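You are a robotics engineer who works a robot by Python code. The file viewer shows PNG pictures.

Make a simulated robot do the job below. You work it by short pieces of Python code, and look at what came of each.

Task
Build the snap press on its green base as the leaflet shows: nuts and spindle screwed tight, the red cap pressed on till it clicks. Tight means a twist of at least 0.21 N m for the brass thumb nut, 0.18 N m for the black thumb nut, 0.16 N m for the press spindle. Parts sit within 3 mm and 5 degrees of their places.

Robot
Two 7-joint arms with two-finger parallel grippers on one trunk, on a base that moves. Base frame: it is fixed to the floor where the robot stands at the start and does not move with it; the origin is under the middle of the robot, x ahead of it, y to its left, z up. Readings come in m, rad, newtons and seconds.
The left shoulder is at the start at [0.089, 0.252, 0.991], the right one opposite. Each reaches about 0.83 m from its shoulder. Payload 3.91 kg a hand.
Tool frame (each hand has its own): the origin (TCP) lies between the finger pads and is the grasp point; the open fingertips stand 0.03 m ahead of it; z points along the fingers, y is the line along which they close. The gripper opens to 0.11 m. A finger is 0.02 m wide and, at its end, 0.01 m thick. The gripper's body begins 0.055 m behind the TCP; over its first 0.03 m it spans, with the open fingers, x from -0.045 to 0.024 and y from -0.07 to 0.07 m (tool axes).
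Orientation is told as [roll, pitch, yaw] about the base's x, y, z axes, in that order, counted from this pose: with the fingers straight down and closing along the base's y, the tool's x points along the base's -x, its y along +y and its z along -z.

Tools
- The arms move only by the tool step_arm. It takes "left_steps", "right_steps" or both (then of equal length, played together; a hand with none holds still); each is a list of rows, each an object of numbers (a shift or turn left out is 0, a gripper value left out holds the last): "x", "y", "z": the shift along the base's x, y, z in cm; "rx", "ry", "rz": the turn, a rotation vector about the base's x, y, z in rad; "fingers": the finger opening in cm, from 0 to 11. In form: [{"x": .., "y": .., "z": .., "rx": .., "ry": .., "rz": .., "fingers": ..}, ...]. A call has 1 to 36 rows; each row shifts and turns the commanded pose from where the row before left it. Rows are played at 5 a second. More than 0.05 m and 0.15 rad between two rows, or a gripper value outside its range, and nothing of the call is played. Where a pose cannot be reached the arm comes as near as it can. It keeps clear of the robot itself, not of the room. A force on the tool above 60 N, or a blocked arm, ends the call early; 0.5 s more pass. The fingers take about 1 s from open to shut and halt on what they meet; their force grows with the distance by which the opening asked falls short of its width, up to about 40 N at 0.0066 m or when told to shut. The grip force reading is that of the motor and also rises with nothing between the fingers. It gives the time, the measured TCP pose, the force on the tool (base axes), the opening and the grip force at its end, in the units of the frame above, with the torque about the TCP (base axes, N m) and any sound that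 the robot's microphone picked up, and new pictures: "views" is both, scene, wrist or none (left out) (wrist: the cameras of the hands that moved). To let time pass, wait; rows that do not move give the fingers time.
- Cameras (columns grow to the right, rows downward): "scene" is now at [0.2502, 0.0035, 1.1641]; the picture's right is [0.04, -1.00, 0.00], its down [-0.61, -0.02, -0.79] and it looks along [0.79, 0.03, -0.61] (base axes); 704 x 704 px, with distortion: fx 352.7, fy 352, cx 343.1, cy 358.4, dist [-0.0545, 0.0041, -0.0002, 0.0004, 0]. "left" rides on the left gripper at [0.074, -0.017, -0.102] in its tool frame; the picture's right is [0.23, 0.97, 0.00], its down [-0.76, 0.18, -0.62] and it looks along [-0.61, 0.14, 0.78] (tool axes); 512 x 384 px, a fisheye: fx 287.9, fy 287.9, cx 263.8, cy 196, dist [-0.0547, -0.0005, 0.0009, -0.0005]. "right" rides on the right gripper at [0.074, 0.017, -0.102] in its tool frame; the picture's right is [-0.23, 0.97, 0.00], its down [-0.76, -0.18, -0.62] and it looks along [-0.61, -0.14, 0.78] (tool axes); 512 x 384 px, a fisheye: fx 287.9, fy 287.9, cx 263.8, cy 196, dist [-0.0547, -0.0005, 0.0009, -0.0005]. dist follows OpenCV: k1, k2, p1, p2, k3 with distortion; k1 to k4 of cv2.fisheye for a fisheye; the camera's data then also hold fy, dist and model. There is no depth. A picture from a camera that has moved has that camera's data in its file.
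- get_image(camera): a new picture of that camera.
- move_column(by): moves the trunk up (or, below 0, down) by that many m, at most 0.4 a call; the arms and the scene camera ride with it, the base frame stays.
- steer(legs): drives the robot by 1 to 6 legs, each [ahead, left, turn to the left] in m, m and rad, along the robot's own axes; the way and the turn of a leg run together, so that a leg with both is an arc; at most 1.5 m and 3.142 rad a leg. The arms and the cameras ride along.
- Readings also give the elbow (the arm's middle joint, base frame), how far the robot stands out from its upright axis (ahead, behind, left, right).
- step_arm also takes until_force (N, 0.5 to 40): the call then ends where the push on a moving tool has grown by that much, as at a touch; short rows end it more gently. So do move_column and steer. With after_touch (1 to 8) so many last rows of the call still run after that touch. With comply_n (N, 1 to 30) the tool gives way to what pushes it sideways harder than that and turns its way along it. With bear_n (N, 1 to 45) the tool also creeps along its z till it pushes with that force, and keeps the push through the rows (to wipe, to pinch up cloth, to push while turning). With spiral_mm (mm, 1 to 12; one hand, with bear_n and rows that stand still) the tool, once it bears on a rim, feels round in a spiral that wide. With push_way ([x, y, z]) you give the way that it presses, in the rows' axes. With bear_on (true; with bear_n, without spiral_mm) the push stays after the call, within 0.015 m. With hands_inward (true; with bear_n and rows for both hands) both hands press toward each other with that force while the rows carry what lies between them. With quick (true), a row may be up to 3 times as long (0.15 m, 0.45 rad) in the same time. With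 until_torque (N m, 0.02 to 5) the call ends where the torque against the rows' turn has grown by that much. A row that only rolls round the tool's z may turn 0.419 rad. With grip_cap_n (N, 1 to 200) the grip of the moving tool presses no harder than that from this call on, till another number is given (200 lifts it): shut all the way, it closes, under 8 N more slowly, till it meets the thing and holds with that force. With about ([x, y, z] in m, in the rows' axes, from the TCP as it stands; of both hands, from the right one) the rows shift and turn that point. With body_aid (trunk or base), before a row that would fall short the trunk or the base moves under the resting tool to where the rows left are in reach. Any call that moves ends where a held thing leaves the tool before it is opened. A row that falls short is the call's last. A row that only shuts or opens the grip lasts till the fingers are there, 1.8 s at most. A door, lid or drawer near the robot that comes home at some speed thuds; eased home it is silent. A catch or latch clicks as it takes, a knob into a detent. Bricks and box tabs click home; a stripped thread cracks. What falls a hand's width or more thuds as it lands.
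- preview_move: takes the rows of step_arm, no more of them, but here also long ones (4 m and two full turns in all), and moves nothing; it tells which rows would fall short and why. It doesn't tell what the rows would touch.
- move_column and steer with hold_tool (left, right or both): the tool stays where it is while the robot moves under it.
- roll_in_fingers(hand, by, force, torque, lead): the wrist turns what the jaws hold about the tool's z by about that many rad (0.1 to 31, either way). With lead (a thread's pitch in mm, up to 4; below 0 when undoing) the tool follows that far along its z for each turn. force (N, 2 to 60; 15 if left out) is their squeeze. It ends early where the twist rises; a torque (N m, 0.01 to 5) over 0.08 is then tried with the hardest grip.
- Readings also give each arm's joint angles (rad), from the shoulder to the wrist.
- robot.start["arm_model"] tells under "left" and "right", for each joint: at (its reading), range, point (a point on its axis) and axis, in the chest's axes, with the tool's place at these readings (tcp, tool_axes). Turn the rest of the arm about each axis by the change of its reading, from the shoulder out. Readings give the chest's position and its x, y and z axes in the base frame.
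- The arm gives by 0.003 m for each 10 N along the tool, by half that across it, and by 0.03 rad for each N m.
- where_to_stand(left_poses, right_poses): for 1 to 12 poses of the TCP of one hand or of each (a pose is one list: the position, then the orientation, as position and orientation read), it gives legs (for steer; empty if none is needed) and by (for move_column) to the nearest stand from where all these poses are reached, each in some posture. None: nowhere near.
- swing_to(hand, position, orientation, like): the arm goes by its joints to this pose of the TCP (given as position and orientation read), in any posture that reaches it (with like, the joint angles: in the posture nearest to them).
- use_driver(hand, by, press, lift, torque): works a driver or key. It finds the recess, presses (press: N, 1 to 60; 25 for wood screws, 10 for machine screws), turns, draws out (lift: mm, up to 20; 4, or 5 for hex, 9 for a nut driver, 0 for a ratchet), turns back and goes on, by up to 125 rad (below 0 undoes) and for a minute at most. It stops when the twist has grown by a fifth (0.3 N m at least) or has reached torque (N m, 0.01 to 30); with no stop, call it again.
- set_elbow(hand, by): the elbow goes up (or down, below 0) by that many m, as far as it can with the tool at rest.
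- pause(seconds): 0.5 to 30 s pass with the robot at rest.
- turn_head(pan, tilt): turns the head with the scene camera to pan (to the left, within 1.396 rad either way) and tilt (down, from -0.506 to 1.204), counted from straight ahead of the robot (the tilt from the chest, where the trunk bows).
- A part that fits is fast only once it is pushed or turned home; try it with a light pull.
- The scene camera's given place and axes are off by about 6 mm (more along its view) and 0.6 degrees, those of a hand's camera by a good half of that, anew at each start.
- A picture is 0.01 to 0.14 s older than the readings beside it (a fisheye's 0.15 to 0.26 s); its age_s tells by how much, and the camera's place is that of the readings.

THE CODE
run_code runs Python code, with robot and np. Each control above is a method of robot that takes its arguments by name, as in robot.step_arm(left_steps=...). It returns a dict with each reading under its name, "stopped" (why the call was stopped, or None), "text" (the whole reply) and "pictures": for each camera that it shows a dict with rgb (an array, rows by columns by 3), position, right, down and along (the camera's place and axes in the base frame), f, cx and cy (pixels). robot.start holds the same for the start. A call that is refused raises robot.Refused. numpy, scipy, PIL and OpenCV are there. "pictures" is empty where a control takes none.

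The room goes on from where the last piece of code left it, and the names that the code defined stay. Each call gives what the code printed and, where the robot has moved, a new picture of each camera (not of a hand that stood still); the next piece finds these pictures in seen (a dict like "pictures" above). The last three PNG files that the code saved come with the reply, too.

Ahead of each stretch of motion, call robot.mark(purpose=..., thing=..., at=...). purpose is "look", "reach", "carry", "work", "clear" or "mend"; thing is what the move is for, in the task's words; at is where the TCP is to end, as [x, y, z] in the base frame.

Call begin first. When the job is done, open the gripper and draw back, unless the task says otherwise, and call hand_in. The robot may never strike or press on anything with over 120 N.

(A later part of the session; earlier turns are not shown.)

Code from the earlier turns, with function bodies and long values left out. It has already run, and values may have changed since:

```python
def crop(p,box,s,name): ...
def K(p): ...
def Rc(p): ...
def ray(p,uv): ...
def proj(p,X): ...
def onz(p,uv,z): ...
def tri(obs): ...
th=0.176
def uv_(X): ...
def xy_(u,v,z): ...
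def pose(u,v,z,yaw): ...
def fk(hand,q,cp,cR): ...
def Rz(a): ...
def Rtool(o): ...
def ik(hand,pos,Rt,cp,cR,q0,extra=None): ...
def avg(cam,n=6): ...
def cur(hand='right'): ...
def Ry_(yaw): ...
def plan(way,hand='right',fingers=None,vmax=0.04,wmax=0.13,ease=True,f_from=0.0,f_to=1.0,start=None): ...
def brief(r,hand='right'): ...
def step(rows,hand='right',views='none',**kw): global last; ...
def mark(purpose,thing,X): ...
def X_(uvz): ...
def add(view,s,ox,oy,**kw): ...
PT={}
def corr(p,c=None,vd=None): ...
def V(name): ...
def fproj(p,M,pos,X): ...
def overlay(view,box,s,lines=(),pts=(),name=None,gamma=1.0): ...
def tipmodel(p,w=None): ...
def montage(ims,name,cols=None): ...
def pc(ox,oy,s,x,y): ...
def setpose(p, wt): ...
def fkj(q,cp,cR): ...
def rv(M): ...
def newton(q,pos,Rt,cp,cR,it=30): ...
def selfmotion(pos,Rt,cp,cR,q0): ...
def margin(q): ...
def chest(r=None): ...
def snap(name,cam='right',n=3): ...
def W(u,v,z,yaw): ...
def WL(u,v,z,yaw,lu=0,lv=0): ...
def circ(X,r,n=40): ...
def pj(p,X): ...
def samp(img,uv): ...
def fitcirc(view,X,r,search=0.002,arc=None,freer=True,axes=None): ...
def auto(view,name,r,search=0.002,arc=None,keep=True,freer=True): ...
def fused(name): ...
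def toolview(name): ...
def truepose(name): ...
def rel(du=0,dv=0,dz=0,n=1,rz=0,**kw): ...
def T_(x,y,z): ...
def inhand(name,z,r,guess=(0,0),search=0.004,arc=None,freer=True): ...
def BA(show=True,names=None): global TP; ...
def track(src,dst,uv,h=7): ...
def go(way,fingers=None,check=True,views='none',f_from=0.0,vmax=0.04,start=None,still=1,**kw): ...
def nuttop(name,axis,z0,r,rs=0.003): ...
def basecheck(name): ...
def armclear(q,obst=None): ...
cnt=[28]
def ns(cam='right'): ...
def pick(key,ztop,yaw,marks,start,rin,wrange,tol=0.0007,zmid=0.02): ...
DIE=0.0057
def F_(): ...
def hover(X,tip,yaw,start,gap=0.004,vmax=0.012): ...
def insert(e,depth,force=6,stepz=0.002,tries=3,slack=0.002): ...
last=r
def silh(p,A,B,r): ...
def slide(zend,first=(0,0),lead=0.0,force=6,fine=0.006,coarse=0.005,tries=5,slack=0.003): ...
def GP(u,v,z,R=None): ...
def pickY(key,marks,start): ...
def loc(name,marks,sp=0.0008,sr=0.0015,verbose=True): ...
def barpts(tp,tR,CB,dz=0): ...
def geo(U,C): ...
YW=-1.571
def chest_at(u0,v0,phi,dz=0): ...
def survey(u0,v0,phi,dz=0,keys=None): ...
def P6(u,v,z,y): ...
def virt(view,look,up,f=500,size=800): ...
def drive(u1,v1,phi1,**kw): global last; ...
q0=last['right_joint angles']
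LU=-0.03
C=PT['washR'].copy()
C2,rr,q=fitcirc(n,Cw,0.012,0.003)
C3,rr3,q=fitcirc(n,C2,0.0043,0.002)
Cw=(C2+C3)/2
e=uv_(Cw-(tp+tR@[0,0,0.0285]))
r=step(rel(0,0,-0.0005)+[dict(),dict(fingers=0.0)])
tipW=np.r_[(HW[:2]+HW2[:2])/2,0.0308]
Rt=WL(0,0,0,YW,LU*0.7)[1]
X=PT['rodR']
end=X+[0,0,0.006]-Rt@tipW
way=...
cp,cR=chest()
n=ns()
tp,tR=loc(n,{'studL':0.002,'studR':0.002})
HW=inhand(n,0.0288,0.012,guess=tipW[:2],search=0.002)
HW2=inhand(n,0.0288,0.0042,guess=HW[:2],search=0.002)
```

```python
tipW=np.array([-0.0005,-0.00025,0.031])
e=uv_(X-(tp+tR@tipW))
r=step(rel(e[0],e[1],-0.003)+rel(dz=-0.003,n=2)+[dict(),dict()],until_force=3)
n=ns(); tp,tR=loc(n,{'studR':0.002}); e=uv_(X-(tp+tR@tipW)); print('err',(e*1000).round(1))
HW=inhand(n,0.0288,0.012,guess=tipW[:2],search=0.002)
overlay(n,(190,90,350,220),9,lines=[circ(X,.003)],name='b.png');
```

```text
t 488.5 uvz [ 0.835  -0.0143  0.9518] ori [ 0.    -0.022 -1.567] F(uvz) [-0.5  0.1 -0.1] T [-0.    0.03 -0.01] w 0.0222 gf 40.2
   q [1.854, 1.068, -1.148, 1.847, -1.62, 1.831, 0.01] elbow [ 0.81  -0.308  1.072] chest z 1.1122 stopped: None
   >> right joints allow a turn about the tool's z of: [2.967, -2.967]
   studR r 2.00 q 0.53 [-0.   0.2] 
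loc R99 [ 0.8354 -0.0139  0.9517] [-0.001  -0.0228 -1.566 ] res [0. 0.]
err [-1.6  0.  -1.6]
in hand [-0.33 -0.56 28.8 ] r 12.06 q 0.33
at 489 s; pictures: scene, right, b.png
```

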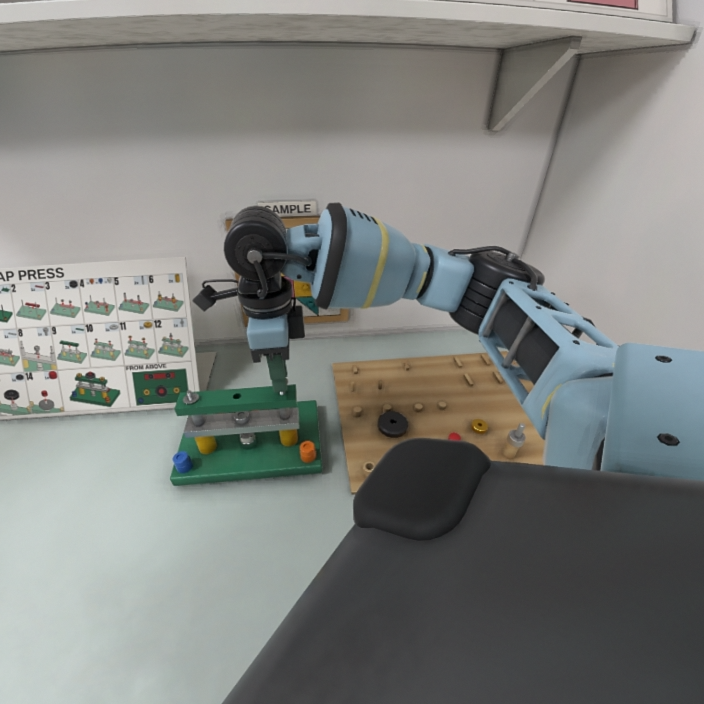

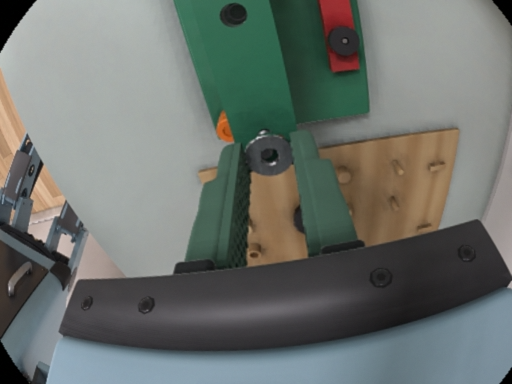

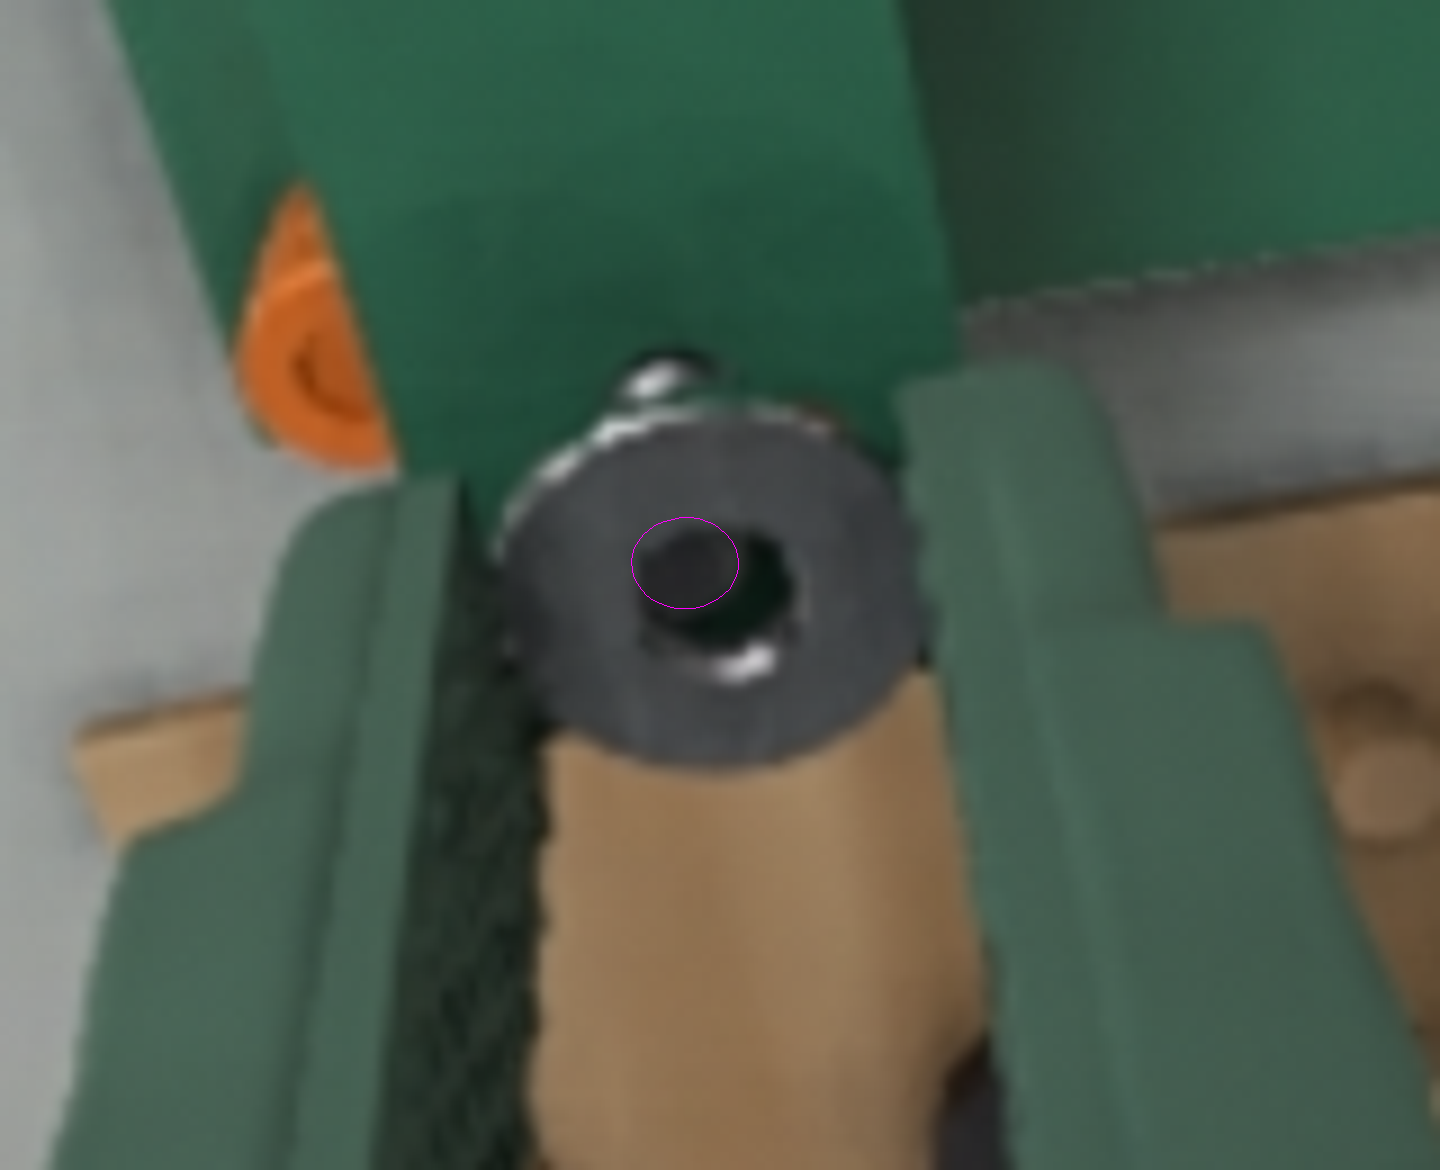

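```python
r=step(rel(-0.0016,0,0)+[dict()]+rel(dz=-0.006,n=4)+rel(dz=-0.011,n=4)+rel(dz=-0.005,n=4),until_force=3)
n=ns(); tp,tR=loc(n,{'studR':0.002}); e=uv_(X-(tp+tR@tipW)); print('err',(e*1000).round(1))
overlay(n,(190,90,350,220),9,lines=[circ(X,.003)],name='b.png');
```

```text
t 491.8 uvz [ 0.8337 -0.0148  0.9329] ori [ 0.    -0.022 -1.567] F(uvz) [-0.2 -0.2  0.3] T [ 0.01 -0.01  0.  ] w 0.0222 gf 40.0
   q [1.815, 1.077, -1.159, 1.862, -1.646, 1.792, 0.014] elbow [ 0.81  -0.314  1.068] chest z 1.1122 stopped: stopped in row 14 (right hand): the force on the tool changed by as much as was asked; the commanded pose now lies on the row's line, as far along as the tool got
   >> right joints allow a turn about the tool's z of: [2.967, -2.967]
   >> stopped in row 14 (right hand): the force on the tool changed by as much as was asked; the commanded pose now lies on the row's line, as far along as the tool got
   studR r 1.95 q 0.52 [0.7 0.1] 
loc R100 [ 0.8333 -0.015   0.9322] [-0.0008 -0.0223 -1.5661] res [-0.1  0.1]
err [ 0.5  1.1 17.9]
at 492 s; pictures: scene, right, b.png
```

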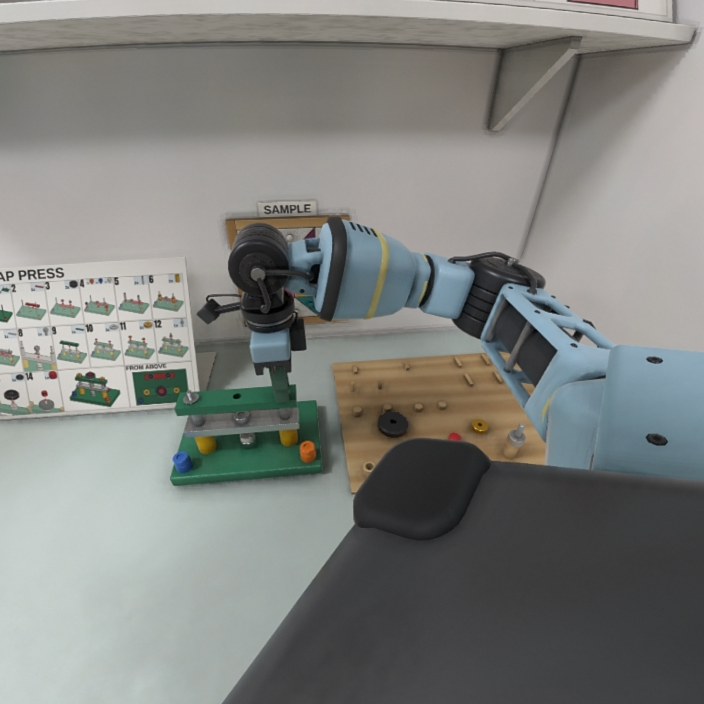

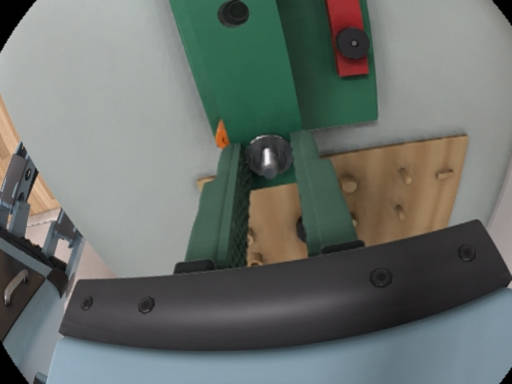

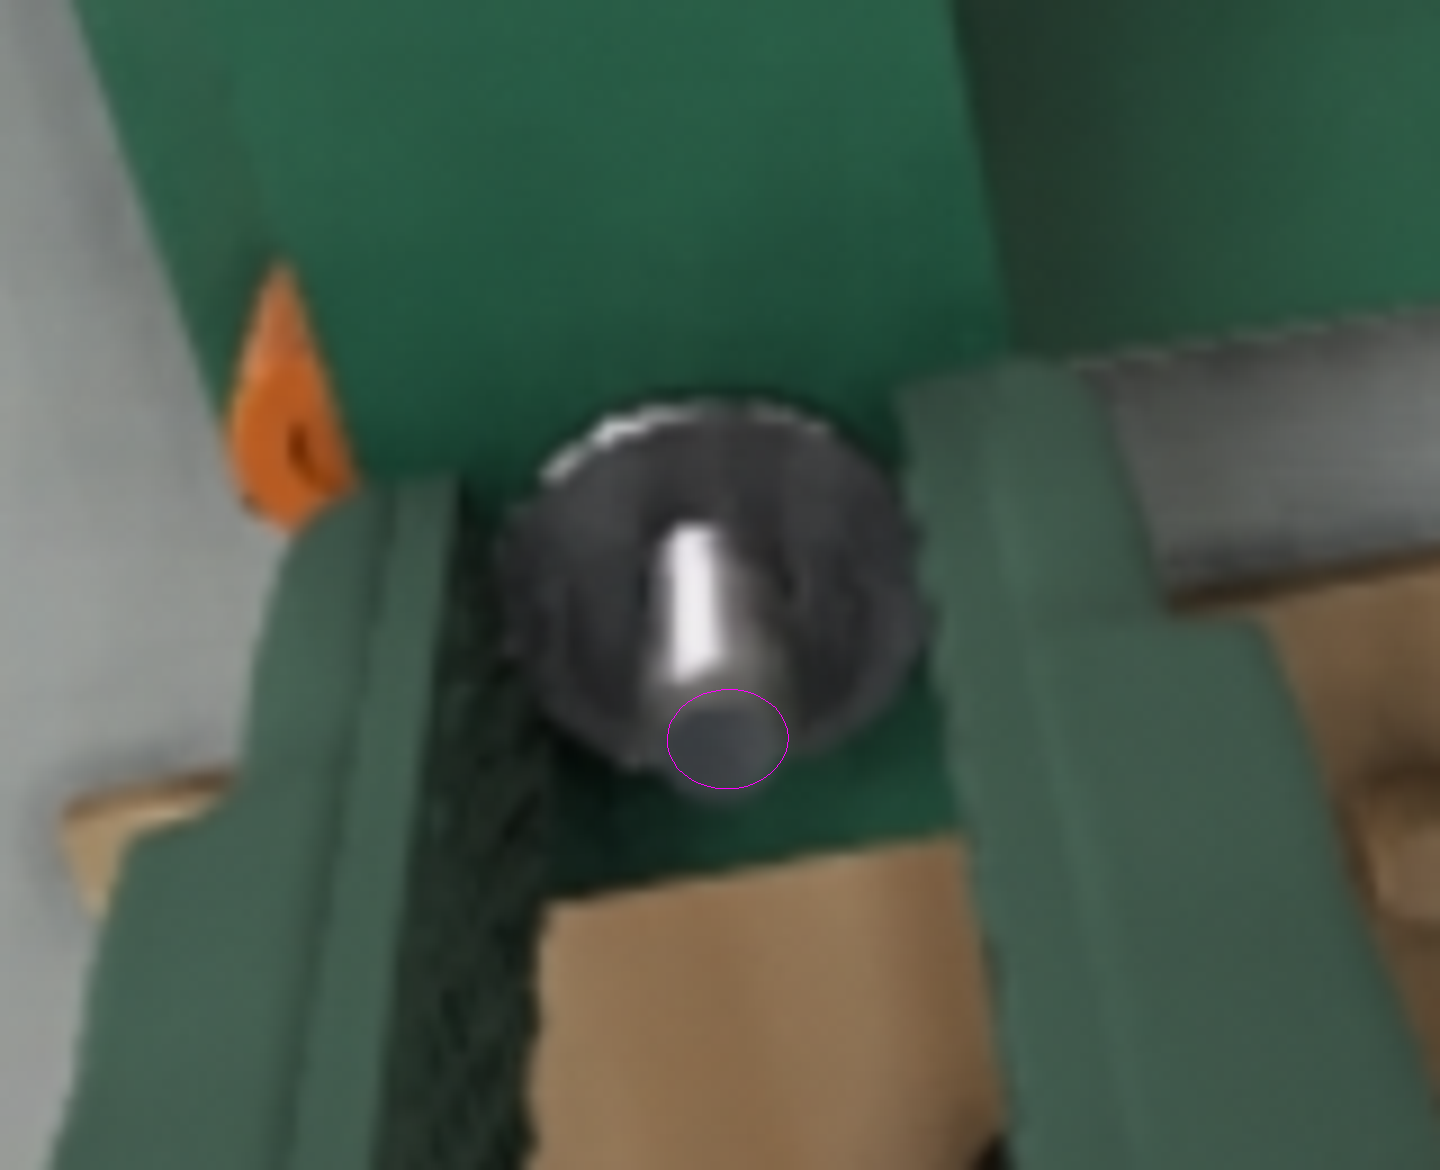

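```python
mark('clear','washer',xy_(0.84,-0.05,0.968))
step([dict(fingers=4.0)])
go([W(0.835,-0.016,0.962,YW),W(0.86,-0.08,0.972,YW)],vmax=0.03,still=0)
X=uv_(PT['brassL']); mark('reach','brass thumb nut',xy_(X[0],X[1],X[2]+0.02))
drive(0.20,0.02,0.60)
go([W(0.84,-0.25,0.93,-1.65),W(X[0]+0.002,X[1]+0.01,0.865,YW),W(X[0],X[1],0.842,YW)],vmax=0.035,still=2)
print(armclear(last['right_joint angles']))
n=ns(); tp,tR=loc(n,{'brassL':0.0039})
overlay(n,(0,0,512,384),2.5,lines=[circ(PT['brassL'],.0039),circ(PT['brassL'],.015),circ(PT['brassR'],.0039),circ(PT['spT'],.004),circ(PT['cap'],.011)],name='a.png');
```

```text
t 492.3 uvz [ 0.8336 -0.0148  0.9328] ori [ 0.    -0.022 -1.567] F(uvz) [ 0.1  1.1 -0.1] T [-0.    0.04 -0.01] w 0.0403 gf 0.1
   q [1.813, 1.077, -1.159, 1.862, -1.646, 1.792, 0.014] elbow [ 0.81  -0.314  1.068] chest z 1.1122 stopped: None
   >> right joints allow a turn about the tool's z of: [2.967, -2.967]
t 493.9 uvz [ 0.8577 -0.0818  0.9725] ori [ 0.002  0.004 -1.573] F(uvz) [0.5 0.8 0. ] T [-0.01  0.    0.02] w 0.0403 gf 0.1
   q [1.829, 1.276, -1.077, 1.909, -1.562, 1.824, -0.112] elbow [ 0.794 -0.375  1.084] chest z 1.1122 stopped: None
   >> right joints allow a turn about the tool's z of: [2.967, -2.793]
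t 496.2 uvz [ 0.8073 -0.0726  0.9722] ori [ 0.001  0.    -1.823] F(uvz) [-1.1  0.2 -0.2] T [-0.01 -0.03 -0.03] w 0.0403 gf 0.0
   q [1.829, 1.274, -1.077, 1.909, -1.562, 1.826, -0.112] elbow [ 0.676 -0.34   1.088] chest z 1.112 stopped: None
stand [0.2019 0.0128] 0.589
t 499.0 uvz [ 0.8337 -0.3721  0.8399] ori [-0.003  0.    -1.569] F(uvz) [-0.4  0.2  0.4] T [ 0.01 -0.    0.03] w 0.0403 gf 0.0
   q [1.553, 1.805, -1.393, 1.585, -1.447, 1.229, -1.211] elbow [ 0.556 -0.446  1.131] chest z 1.1099 stopped: None
   >> right joints allow a turn about the tool's z of: [4.189, -1.745]
({'rodR': np.float64(0.32), 'rodL': np.float64(0.456), 'tube1': np.float64(0.25), 'yel1': np.float64(0.171), 'spT': np.float64(0.143)}, np.float64(0.072))
   brassL r 4.15 q 0.53 [0.  0.3] 
loc R101 [ 0.8341 -0.372   0.8399] [-0.0028  0.0004 -1.5688] res [0.  0.1]
at 499 s; pictures: scene, right, left, a.png
```

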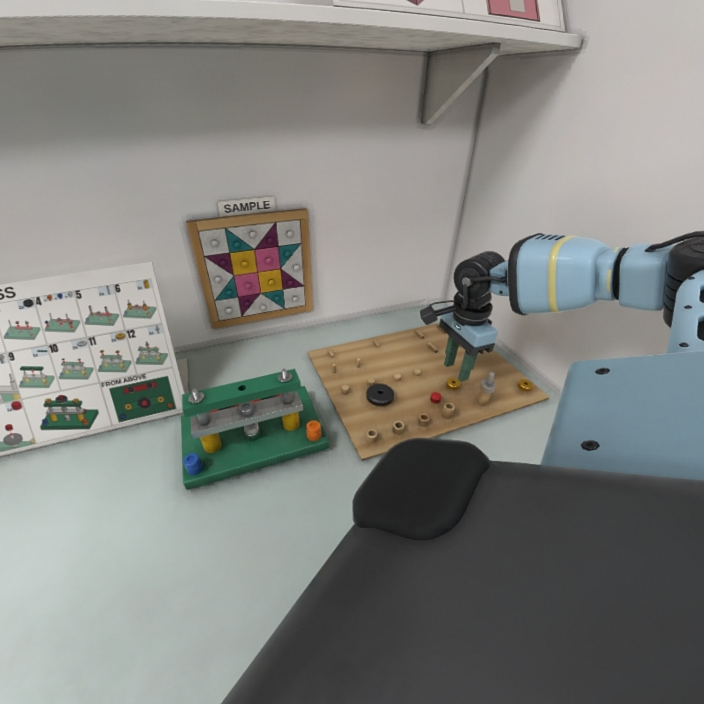

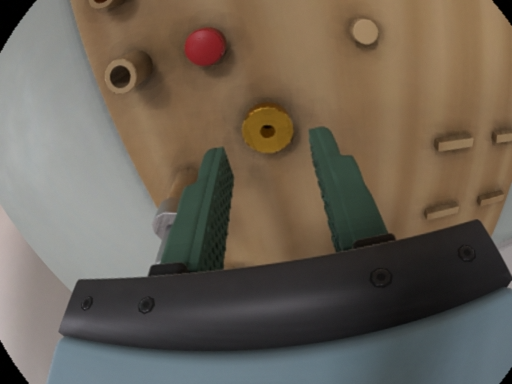

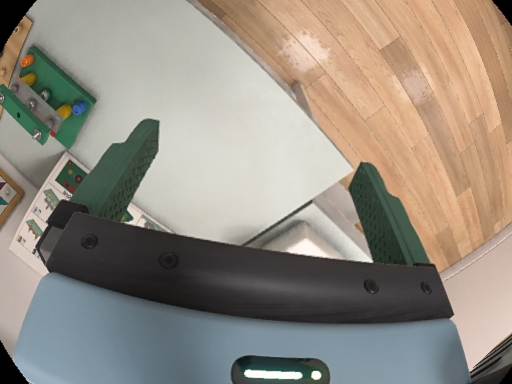

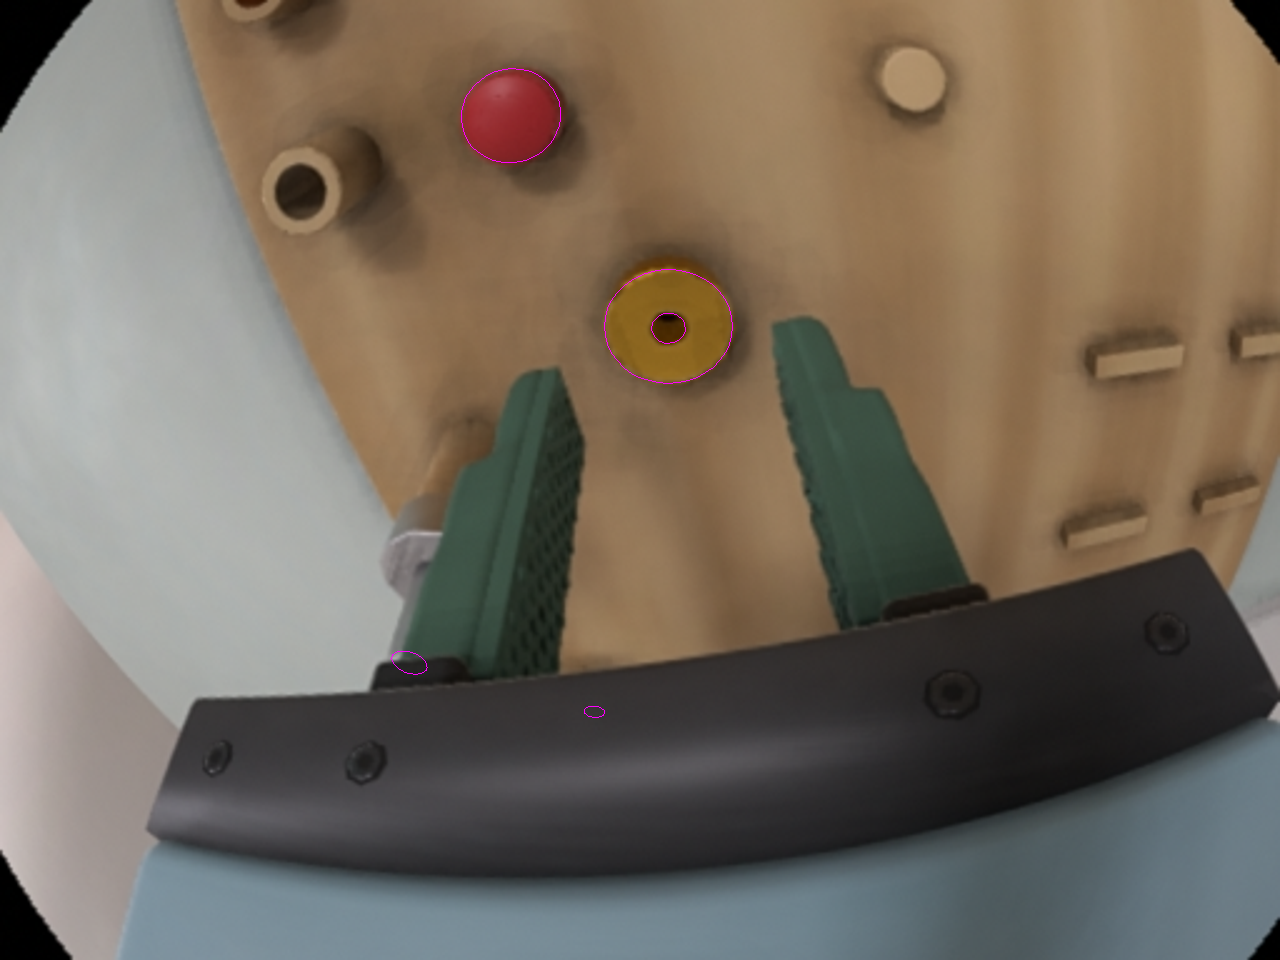

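```python
HN=pick('brassL',0.0195,YW,{'brassL':0.0040},(tp,tR),0.004,(0.026,0.032))
n='R%d'%cnt[0]; HO=inhand(n,HN[2],0.015,guess=HN[:2],search=0.002)
overlay(toolview(n),(190,90,350,220),9,lines=[circ(HN,.004),circ(HO,.015),circ(HO+[0,0,.013],.015)],name='a.png');
```

```text
t 501.0 uvz [ 0.8335 -0.3754  0.8022] ori [ 0.004 -0.002 -1.569] F(uvz) [-0.6  0.  -0.4] T [-0.   -0.01  0.01] w 0.0403 gf 0.1
   q [1.506, 1.77, -1.459, 1.559, -1.447, 1.11, -1.215] elbow [ 0.562 -0.44   1.123] chest z 1.1099 stopped: None
   >> right joints allow a turn about the tool's z of: [4.189, -1.745]
   brassL r 4.19 q 0.49 [1.3 0.2] 
loc R102 [ 0.8327 -0.3753  0.8019] [ 0.0042 -0.002  -1.5695] res [-0.2  0.1]
trim [ 0.2  2.1 -1.4]
t 502.0 uvz [ 0.8344 -0.3718  0.8007] ori [ 0.006 -0.002 -1.569] F(uvz) [0.5 0.5 0.8] T [-0.01  0.01  0.01] w 0.0288 gf 39.7
   q [1.504, 1.765, -1.457, 1.559, -1.45, 1.11, -1.208] elbow [ 0.564 -0.441  1.123] chest z 1.1099 stopped: None
   >> right joints allow a turn about the tool's z of: [4.189, -1.745]
in hand [-0.97 -0.05 19.22] r 4.14 q 0.44
in hand [-0.69 -0.02 19.22] r 15.04 q 0.35
at 502 s; pictures: scene, right, a.png
```

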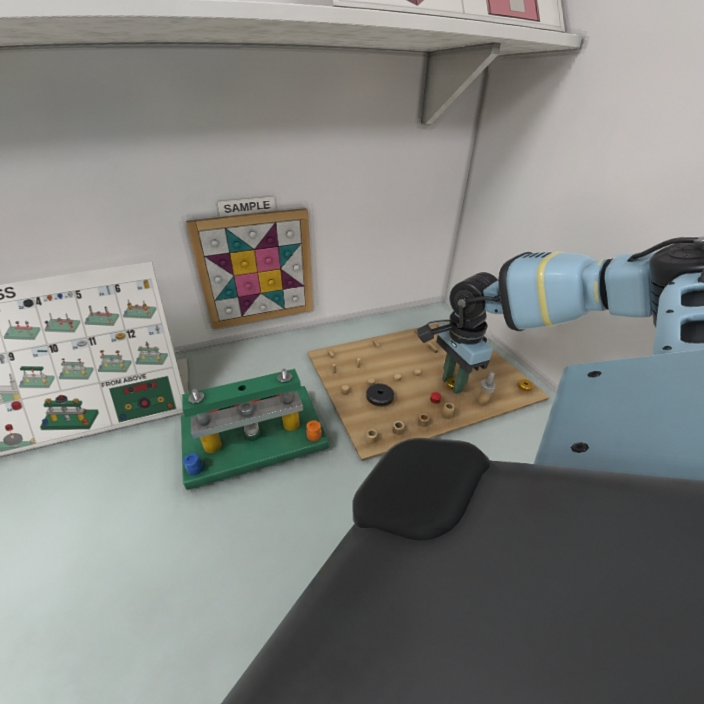

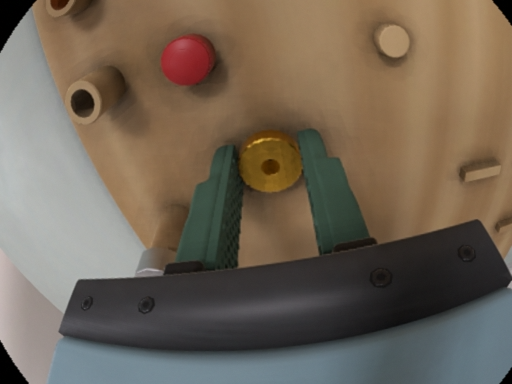

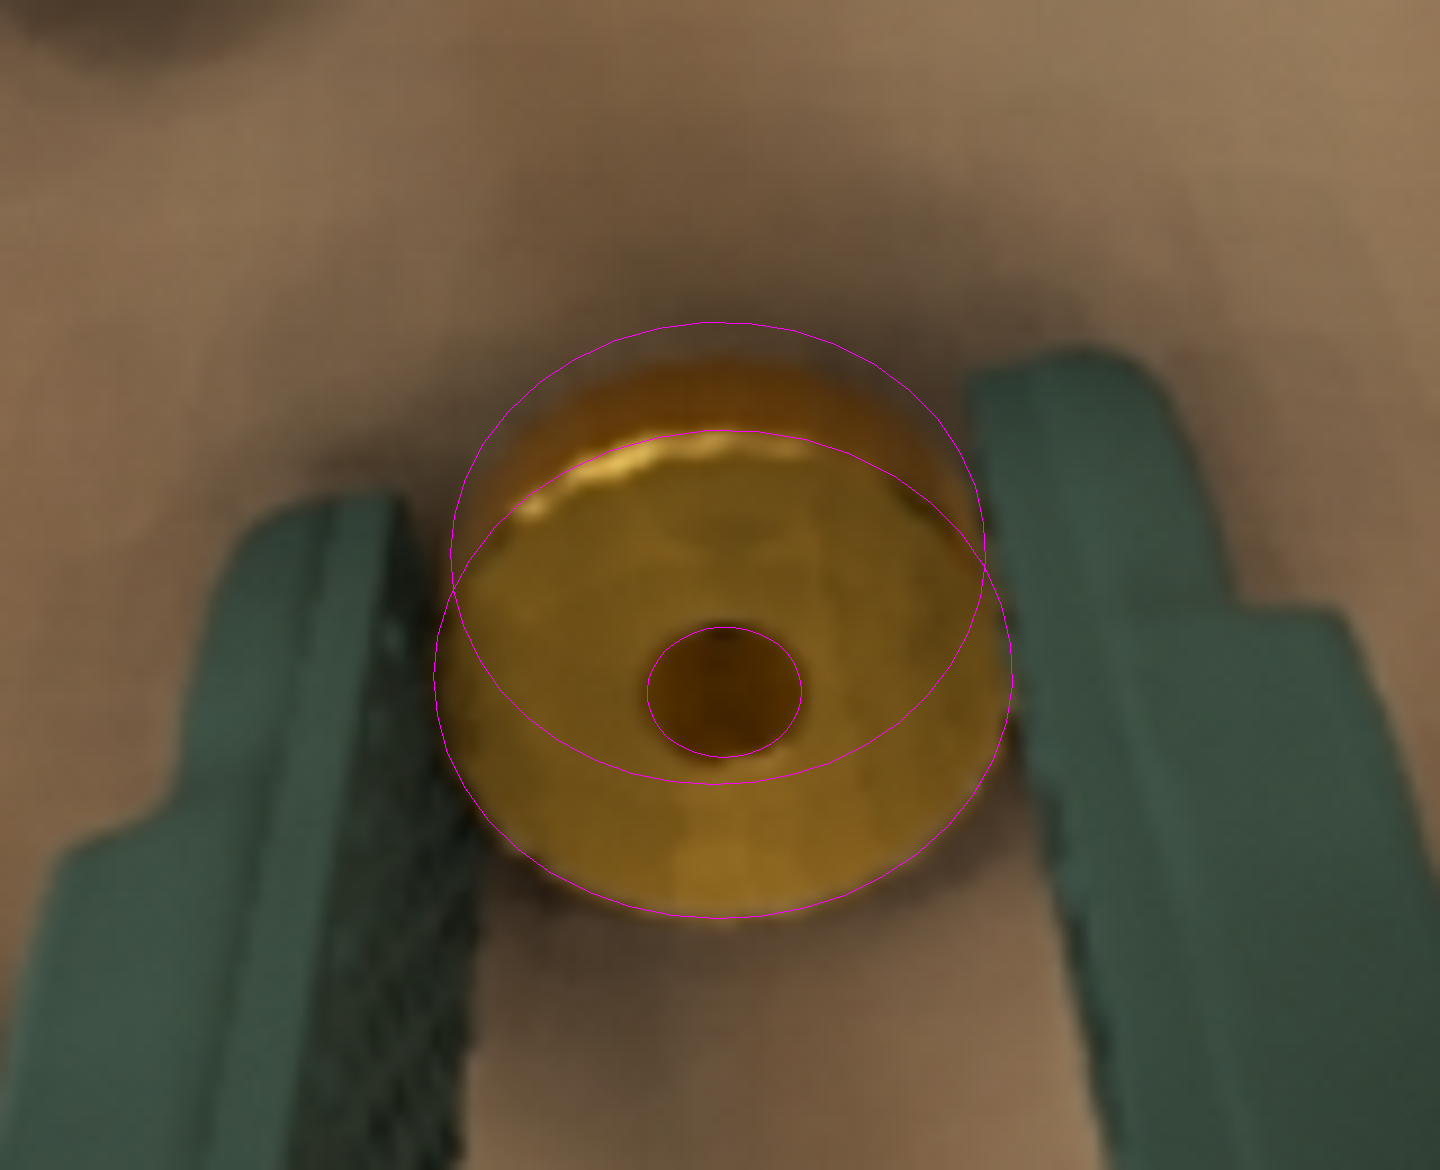

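```python
tipN=np.array([-0.00085,-0.00005,0.0327]); Rt=Ry_(YW); X=PT['rodL']; tp,tR=truepose(n)
end=X+[0,0,0.005]-Rt@tipN
mark('carry','brass thumb nut',[end[0],end[1],0.945])
way=[(tp+[0,0,0.03],tR),W(0.84,-0.28,0.90,YW),W(0.84,-0.08,0.972,YW),W(0.835,0.08,0.974,YW),(end+xy_(0,-0.004,0.008),Rt),(end,Rt)]
go(way,start=(tp,tR),vmax=0.038,still=2)
n=ns(); tp,tR=loc(n,{'studL':0.002,'studR':0.002,'fB':DIE})
H=inhand(n,0.0192,0.004,guess=tipN[:2],search=0.002)
print('err',(uv_(X-(tp+tR@tipN))*1000).round(1))
overlay(n,(190,90,350,220),9,lines=[circ(X,.003),circ(X-[0,0,.0155],.012)],name='b.png');
```

```text
t 506.1 uvz [0.8314 0.1232 0.9566] ori [-0.001  0.001 -1.568] F(uvz) [-0.7 -0.6 -1. ] T [ 0.04  0.   -0.01] w 0.0288 gf 40.0
   q [1.99, 0.709, -1.286, 1.477, -1.665, 1.782, -0.234] elbow [ 0.731 -0.159  1.085] chest z 1.1128 stopped: None
   >> right joints allow a turn about the tool's z of: [3.142, -2.618]
   studL r 1.89 q 0.51 [-0.  0.] 
   studR r 2.17 q 0.50 [-0.3 -0.1] 
   fB r 6.13 q 0.32 [-1.   0.4] 
loc R104 [0.8321 0.1231 0.9559] [-0.0011  0.0014 -1.5684] res [-0.4 -0.  -0.  -0.   0.5  0. ]
in hand [-0.78 -0.1  19.2 ] r 4.14 q 0.30
err [ 1.2  2.5 -4. ]
at 506 s; pictures: scene, right, b.png
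```

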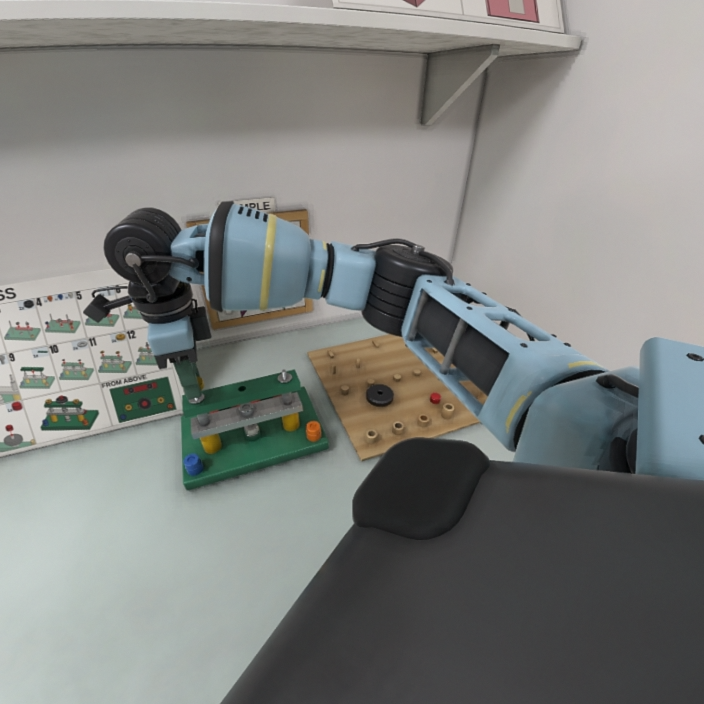

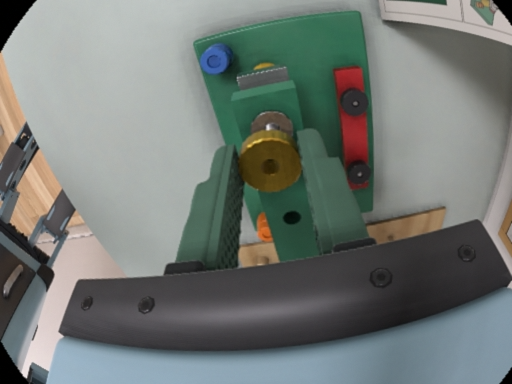

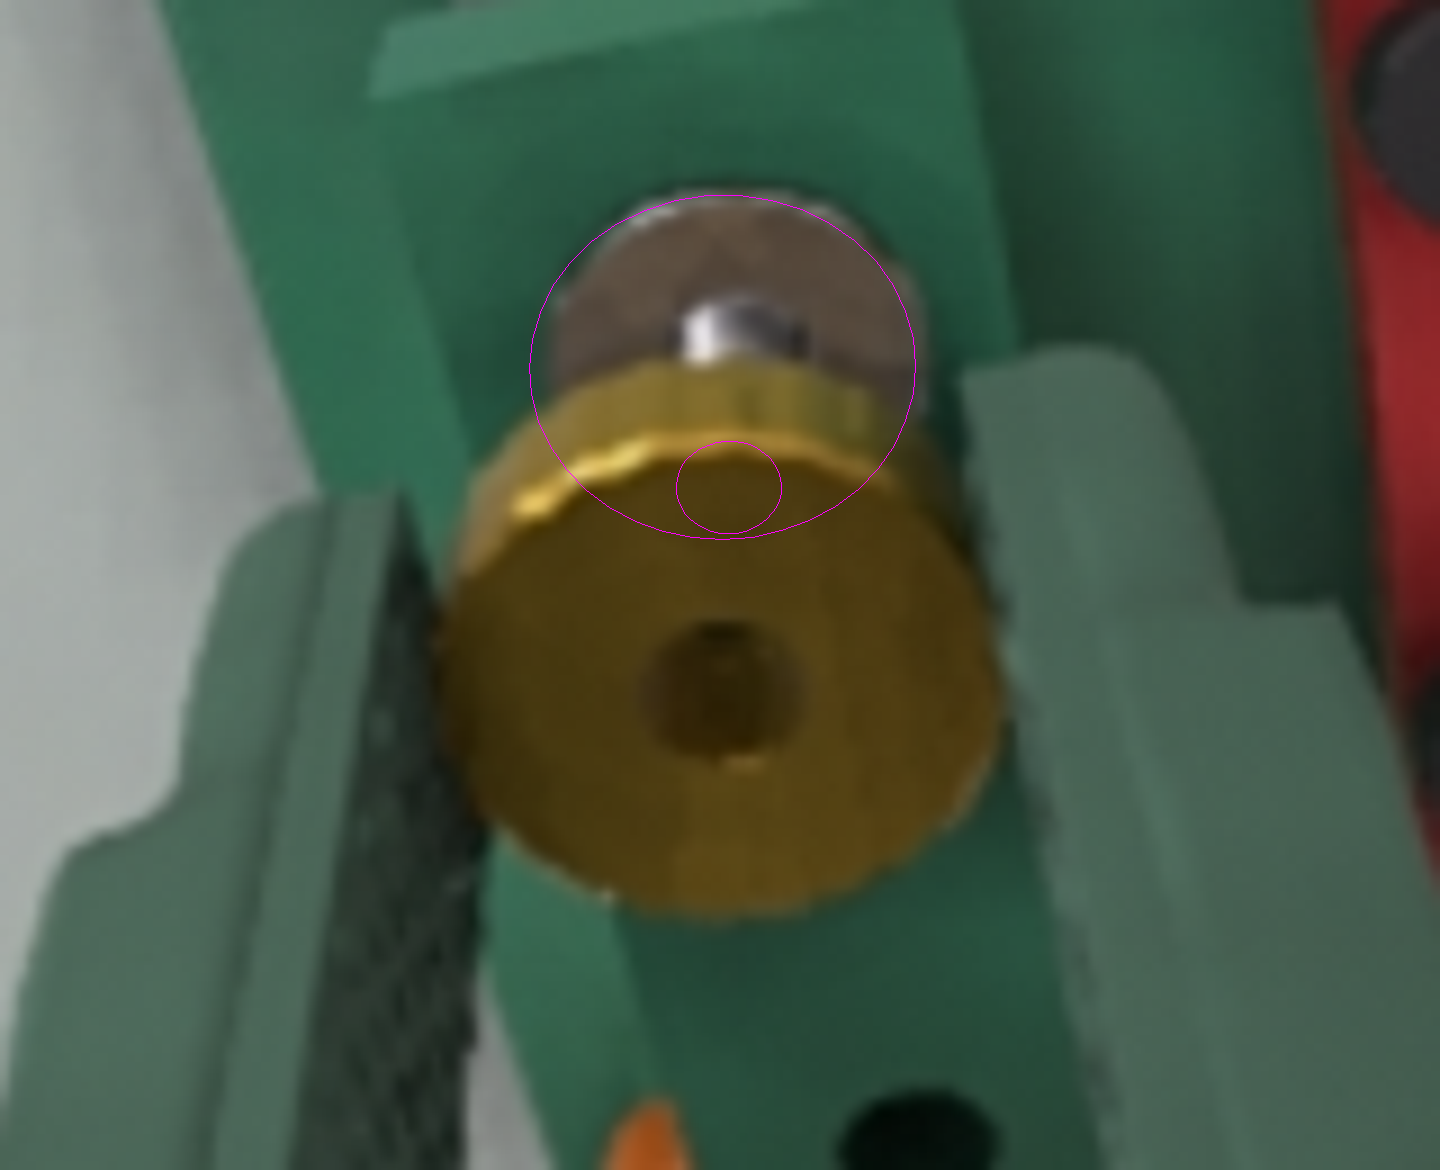

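```python
Cw,rr,q=fitcirc(n,X-[0,0,.0157],0.012,0.003,arc=(th+0.0,th+np.pi),freer=True); print(uv_(Cw),rr,q)
Cw,rr,q=fitcirc(n,X-[0,0,.0157],0.012,0.003,arc=(th+0.0,th+np.pi),freer=False); print(uv_(Cw),rr,q)
for k in ('R91','R90','R89','R84'):
    if k in('R91','R84'): C_,r_,q_=fitcirc(k,X,0.003,0.002); print(k,uv_(C_),r_,q_)
tp2,tR2=loc(n,{'studL':0.002,'studR':0.002})
Cw,rr,q=fitcirc(n,X-[0,0,.0157],0.012,0.003,arc=(th+0.0,th+np.pi),freer=False); print(uv_(Cw),rr,q)
print('err',(uv_(Cw-(tp2+tR2@tipN))*1000).round(1))
overlay(n,(190,90,350,220),9,lines=[circ(Cw,.004),circ(Cw,.012)],name='b.png');
```

```text
[0.8342 0.1253 0.9036] 0.011842173262799972 0.378462726258425
[0.8341 0.1251 0.9036] 0.012 0.3774919258284413
R91 [0.8327 0.1245 0.9193] 0.0030543081402129493 0.30045798829537995
R84 [0.8326 0.1242 0.9193] 0.003405211693401522 0.3444289689676398
   studL r 1.89 q 0.51 [-0.  0.] 
   studR r 2.17 q 0.50 [-0.3 -0.1] 
loc R104 [0.8318 0.1235 0.9564] [-0.0013  0.0015 -1.5682] res [-0.1  0.1  0.2 -0.1]
[0.8338 0.1252 0.9036] 0.012 0.3779327926043072
err [  2.1   2.6 -20.2]
at 506 s; pictures: b.png
```

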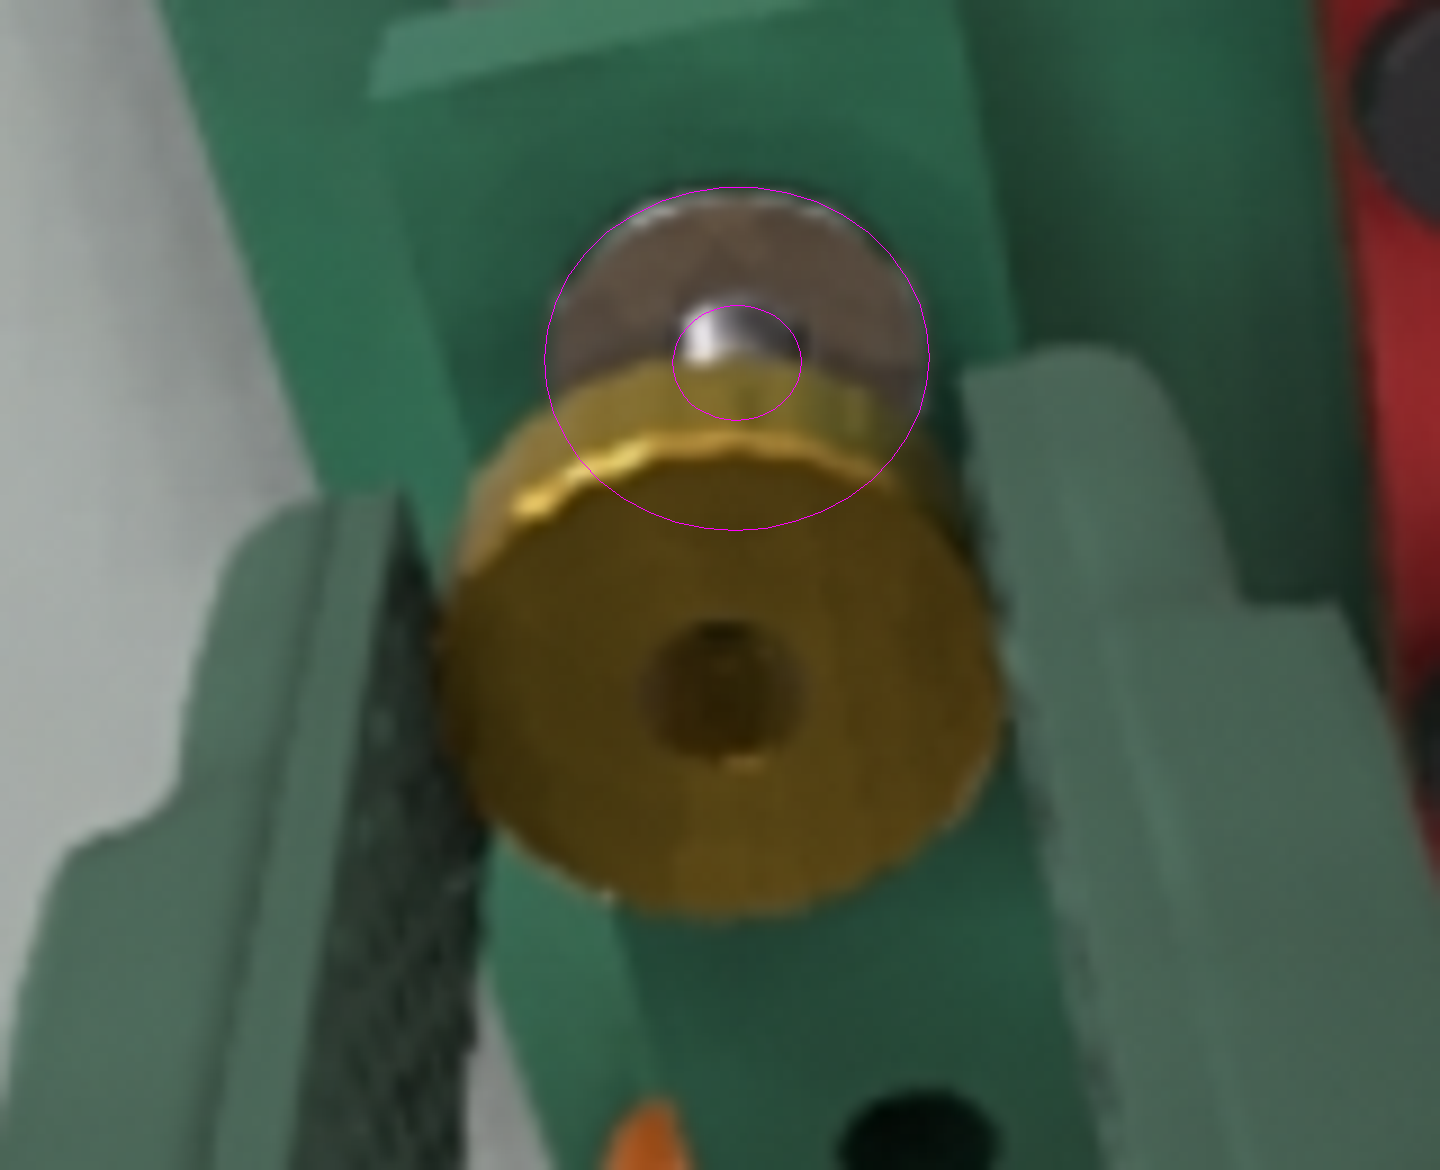

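```python
r=step(rel(0.0012,0.0016,-0.0015)+[dict(),dict()],until_force=4)
n=ns(); tp,tR=loc(n,{'studL':0.002,'studR':0.002})
Cw,rr,q=fitcirc(n,X-[0,0,.0157],0.012,0.003,arc=(th+0.0,th+np.pi),freer=False); print(uv_(Cw),rr,q)
Xm=X.copy(); Xm[:2]=0.6*X[:2]+0.4*Cw[:2]; e=uv_(Xm-(tp+tR@tipN)); print('err',(e*1000).round(1))
r=step(rel(e[0]*0.8,e[1]*0.8,-0.0005)+rel(dz=-0.016,n=10),until_force=5)
n=ns(); tp,tR=loc(n,{'studL':0.002,'studR':0.002}); print('nut bottom',uv_(tp+tR@tipN))
overlay(n,(190,90,350,220),9,lines=[circ(X,.003),circ(X-[0,0,.0155],.012)],name='b.png');
```

```text
t 506.9 uvz [0.832  0.1254 0.9562] ori [-0.003  0.001 -1.568] F(uvz) [ 0.1 -0.  -0.2] T [ 0.01 -0.01  0.02] w 0.0288 gf 40.1
   q [1.99, 0.703, -1.288, 1.468, -1.667, 1.78, -0.236] elbow [ 0.734 -0.161  1.083] chest z 1.1128 stopped: None
   >> right joints allow a turn about the tool's z of: [3.142, -2.618]
   studL r 1.92 q 0.48 [-0.1 -0.2] 
   studR r 2.17 q 0.50 [-0.3 -0.1] 
loc R105 [0.8326 0.1253 0.9554] [-0.0033  0.0011 -1.5681] res [-0.1 -0.1  0.1  0. ]
[0.8338 0.1253 0.9036] 0.012 0.36813093723902685
err [ 1.   0.6 -3.5]
t 509.9 uvz [0.8323 0.1242 0.9421] ori [-0.001  0.001 -1.568] F(uvz) [-0.5 -1.9  0.6] T [-0.05 -0.03 -0.01] w 0.0288 gf 39.9
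   q [1.969, 0.703, -1.295, 1.468, -1.682, 1.758, -0.239] elbow [ 0.732 -0.16   1.079] chest z 1.1128 stopped: stopped in row 11 (right hand): the force on the tool changed by as much as was asked; the commanded pose now lies on the row's line, as far along as the tool got
   >> right joints allow a turn about the tool's z of: [3.316, -2.618]
   >> stopped in row 11 (right hand): the force on the tool changed by as much as was asked; the commanded pose now lies on the row's line, as far along as the tool got
   studL r 2.03 q 0.50 [-0.7 -0.5] 
   studR r 1.95 q 0.53 [-0.8 -0.7] 
loc R106 [0.8334 0.1252 0.9418] [-0.0005  0.0012 -1.5682] res [ 0.  -0.   0.1 -0.1]
nut bottom [0.8333 0.1244 0.9091]
at 510 s; pictures: scene, right, b.png
```

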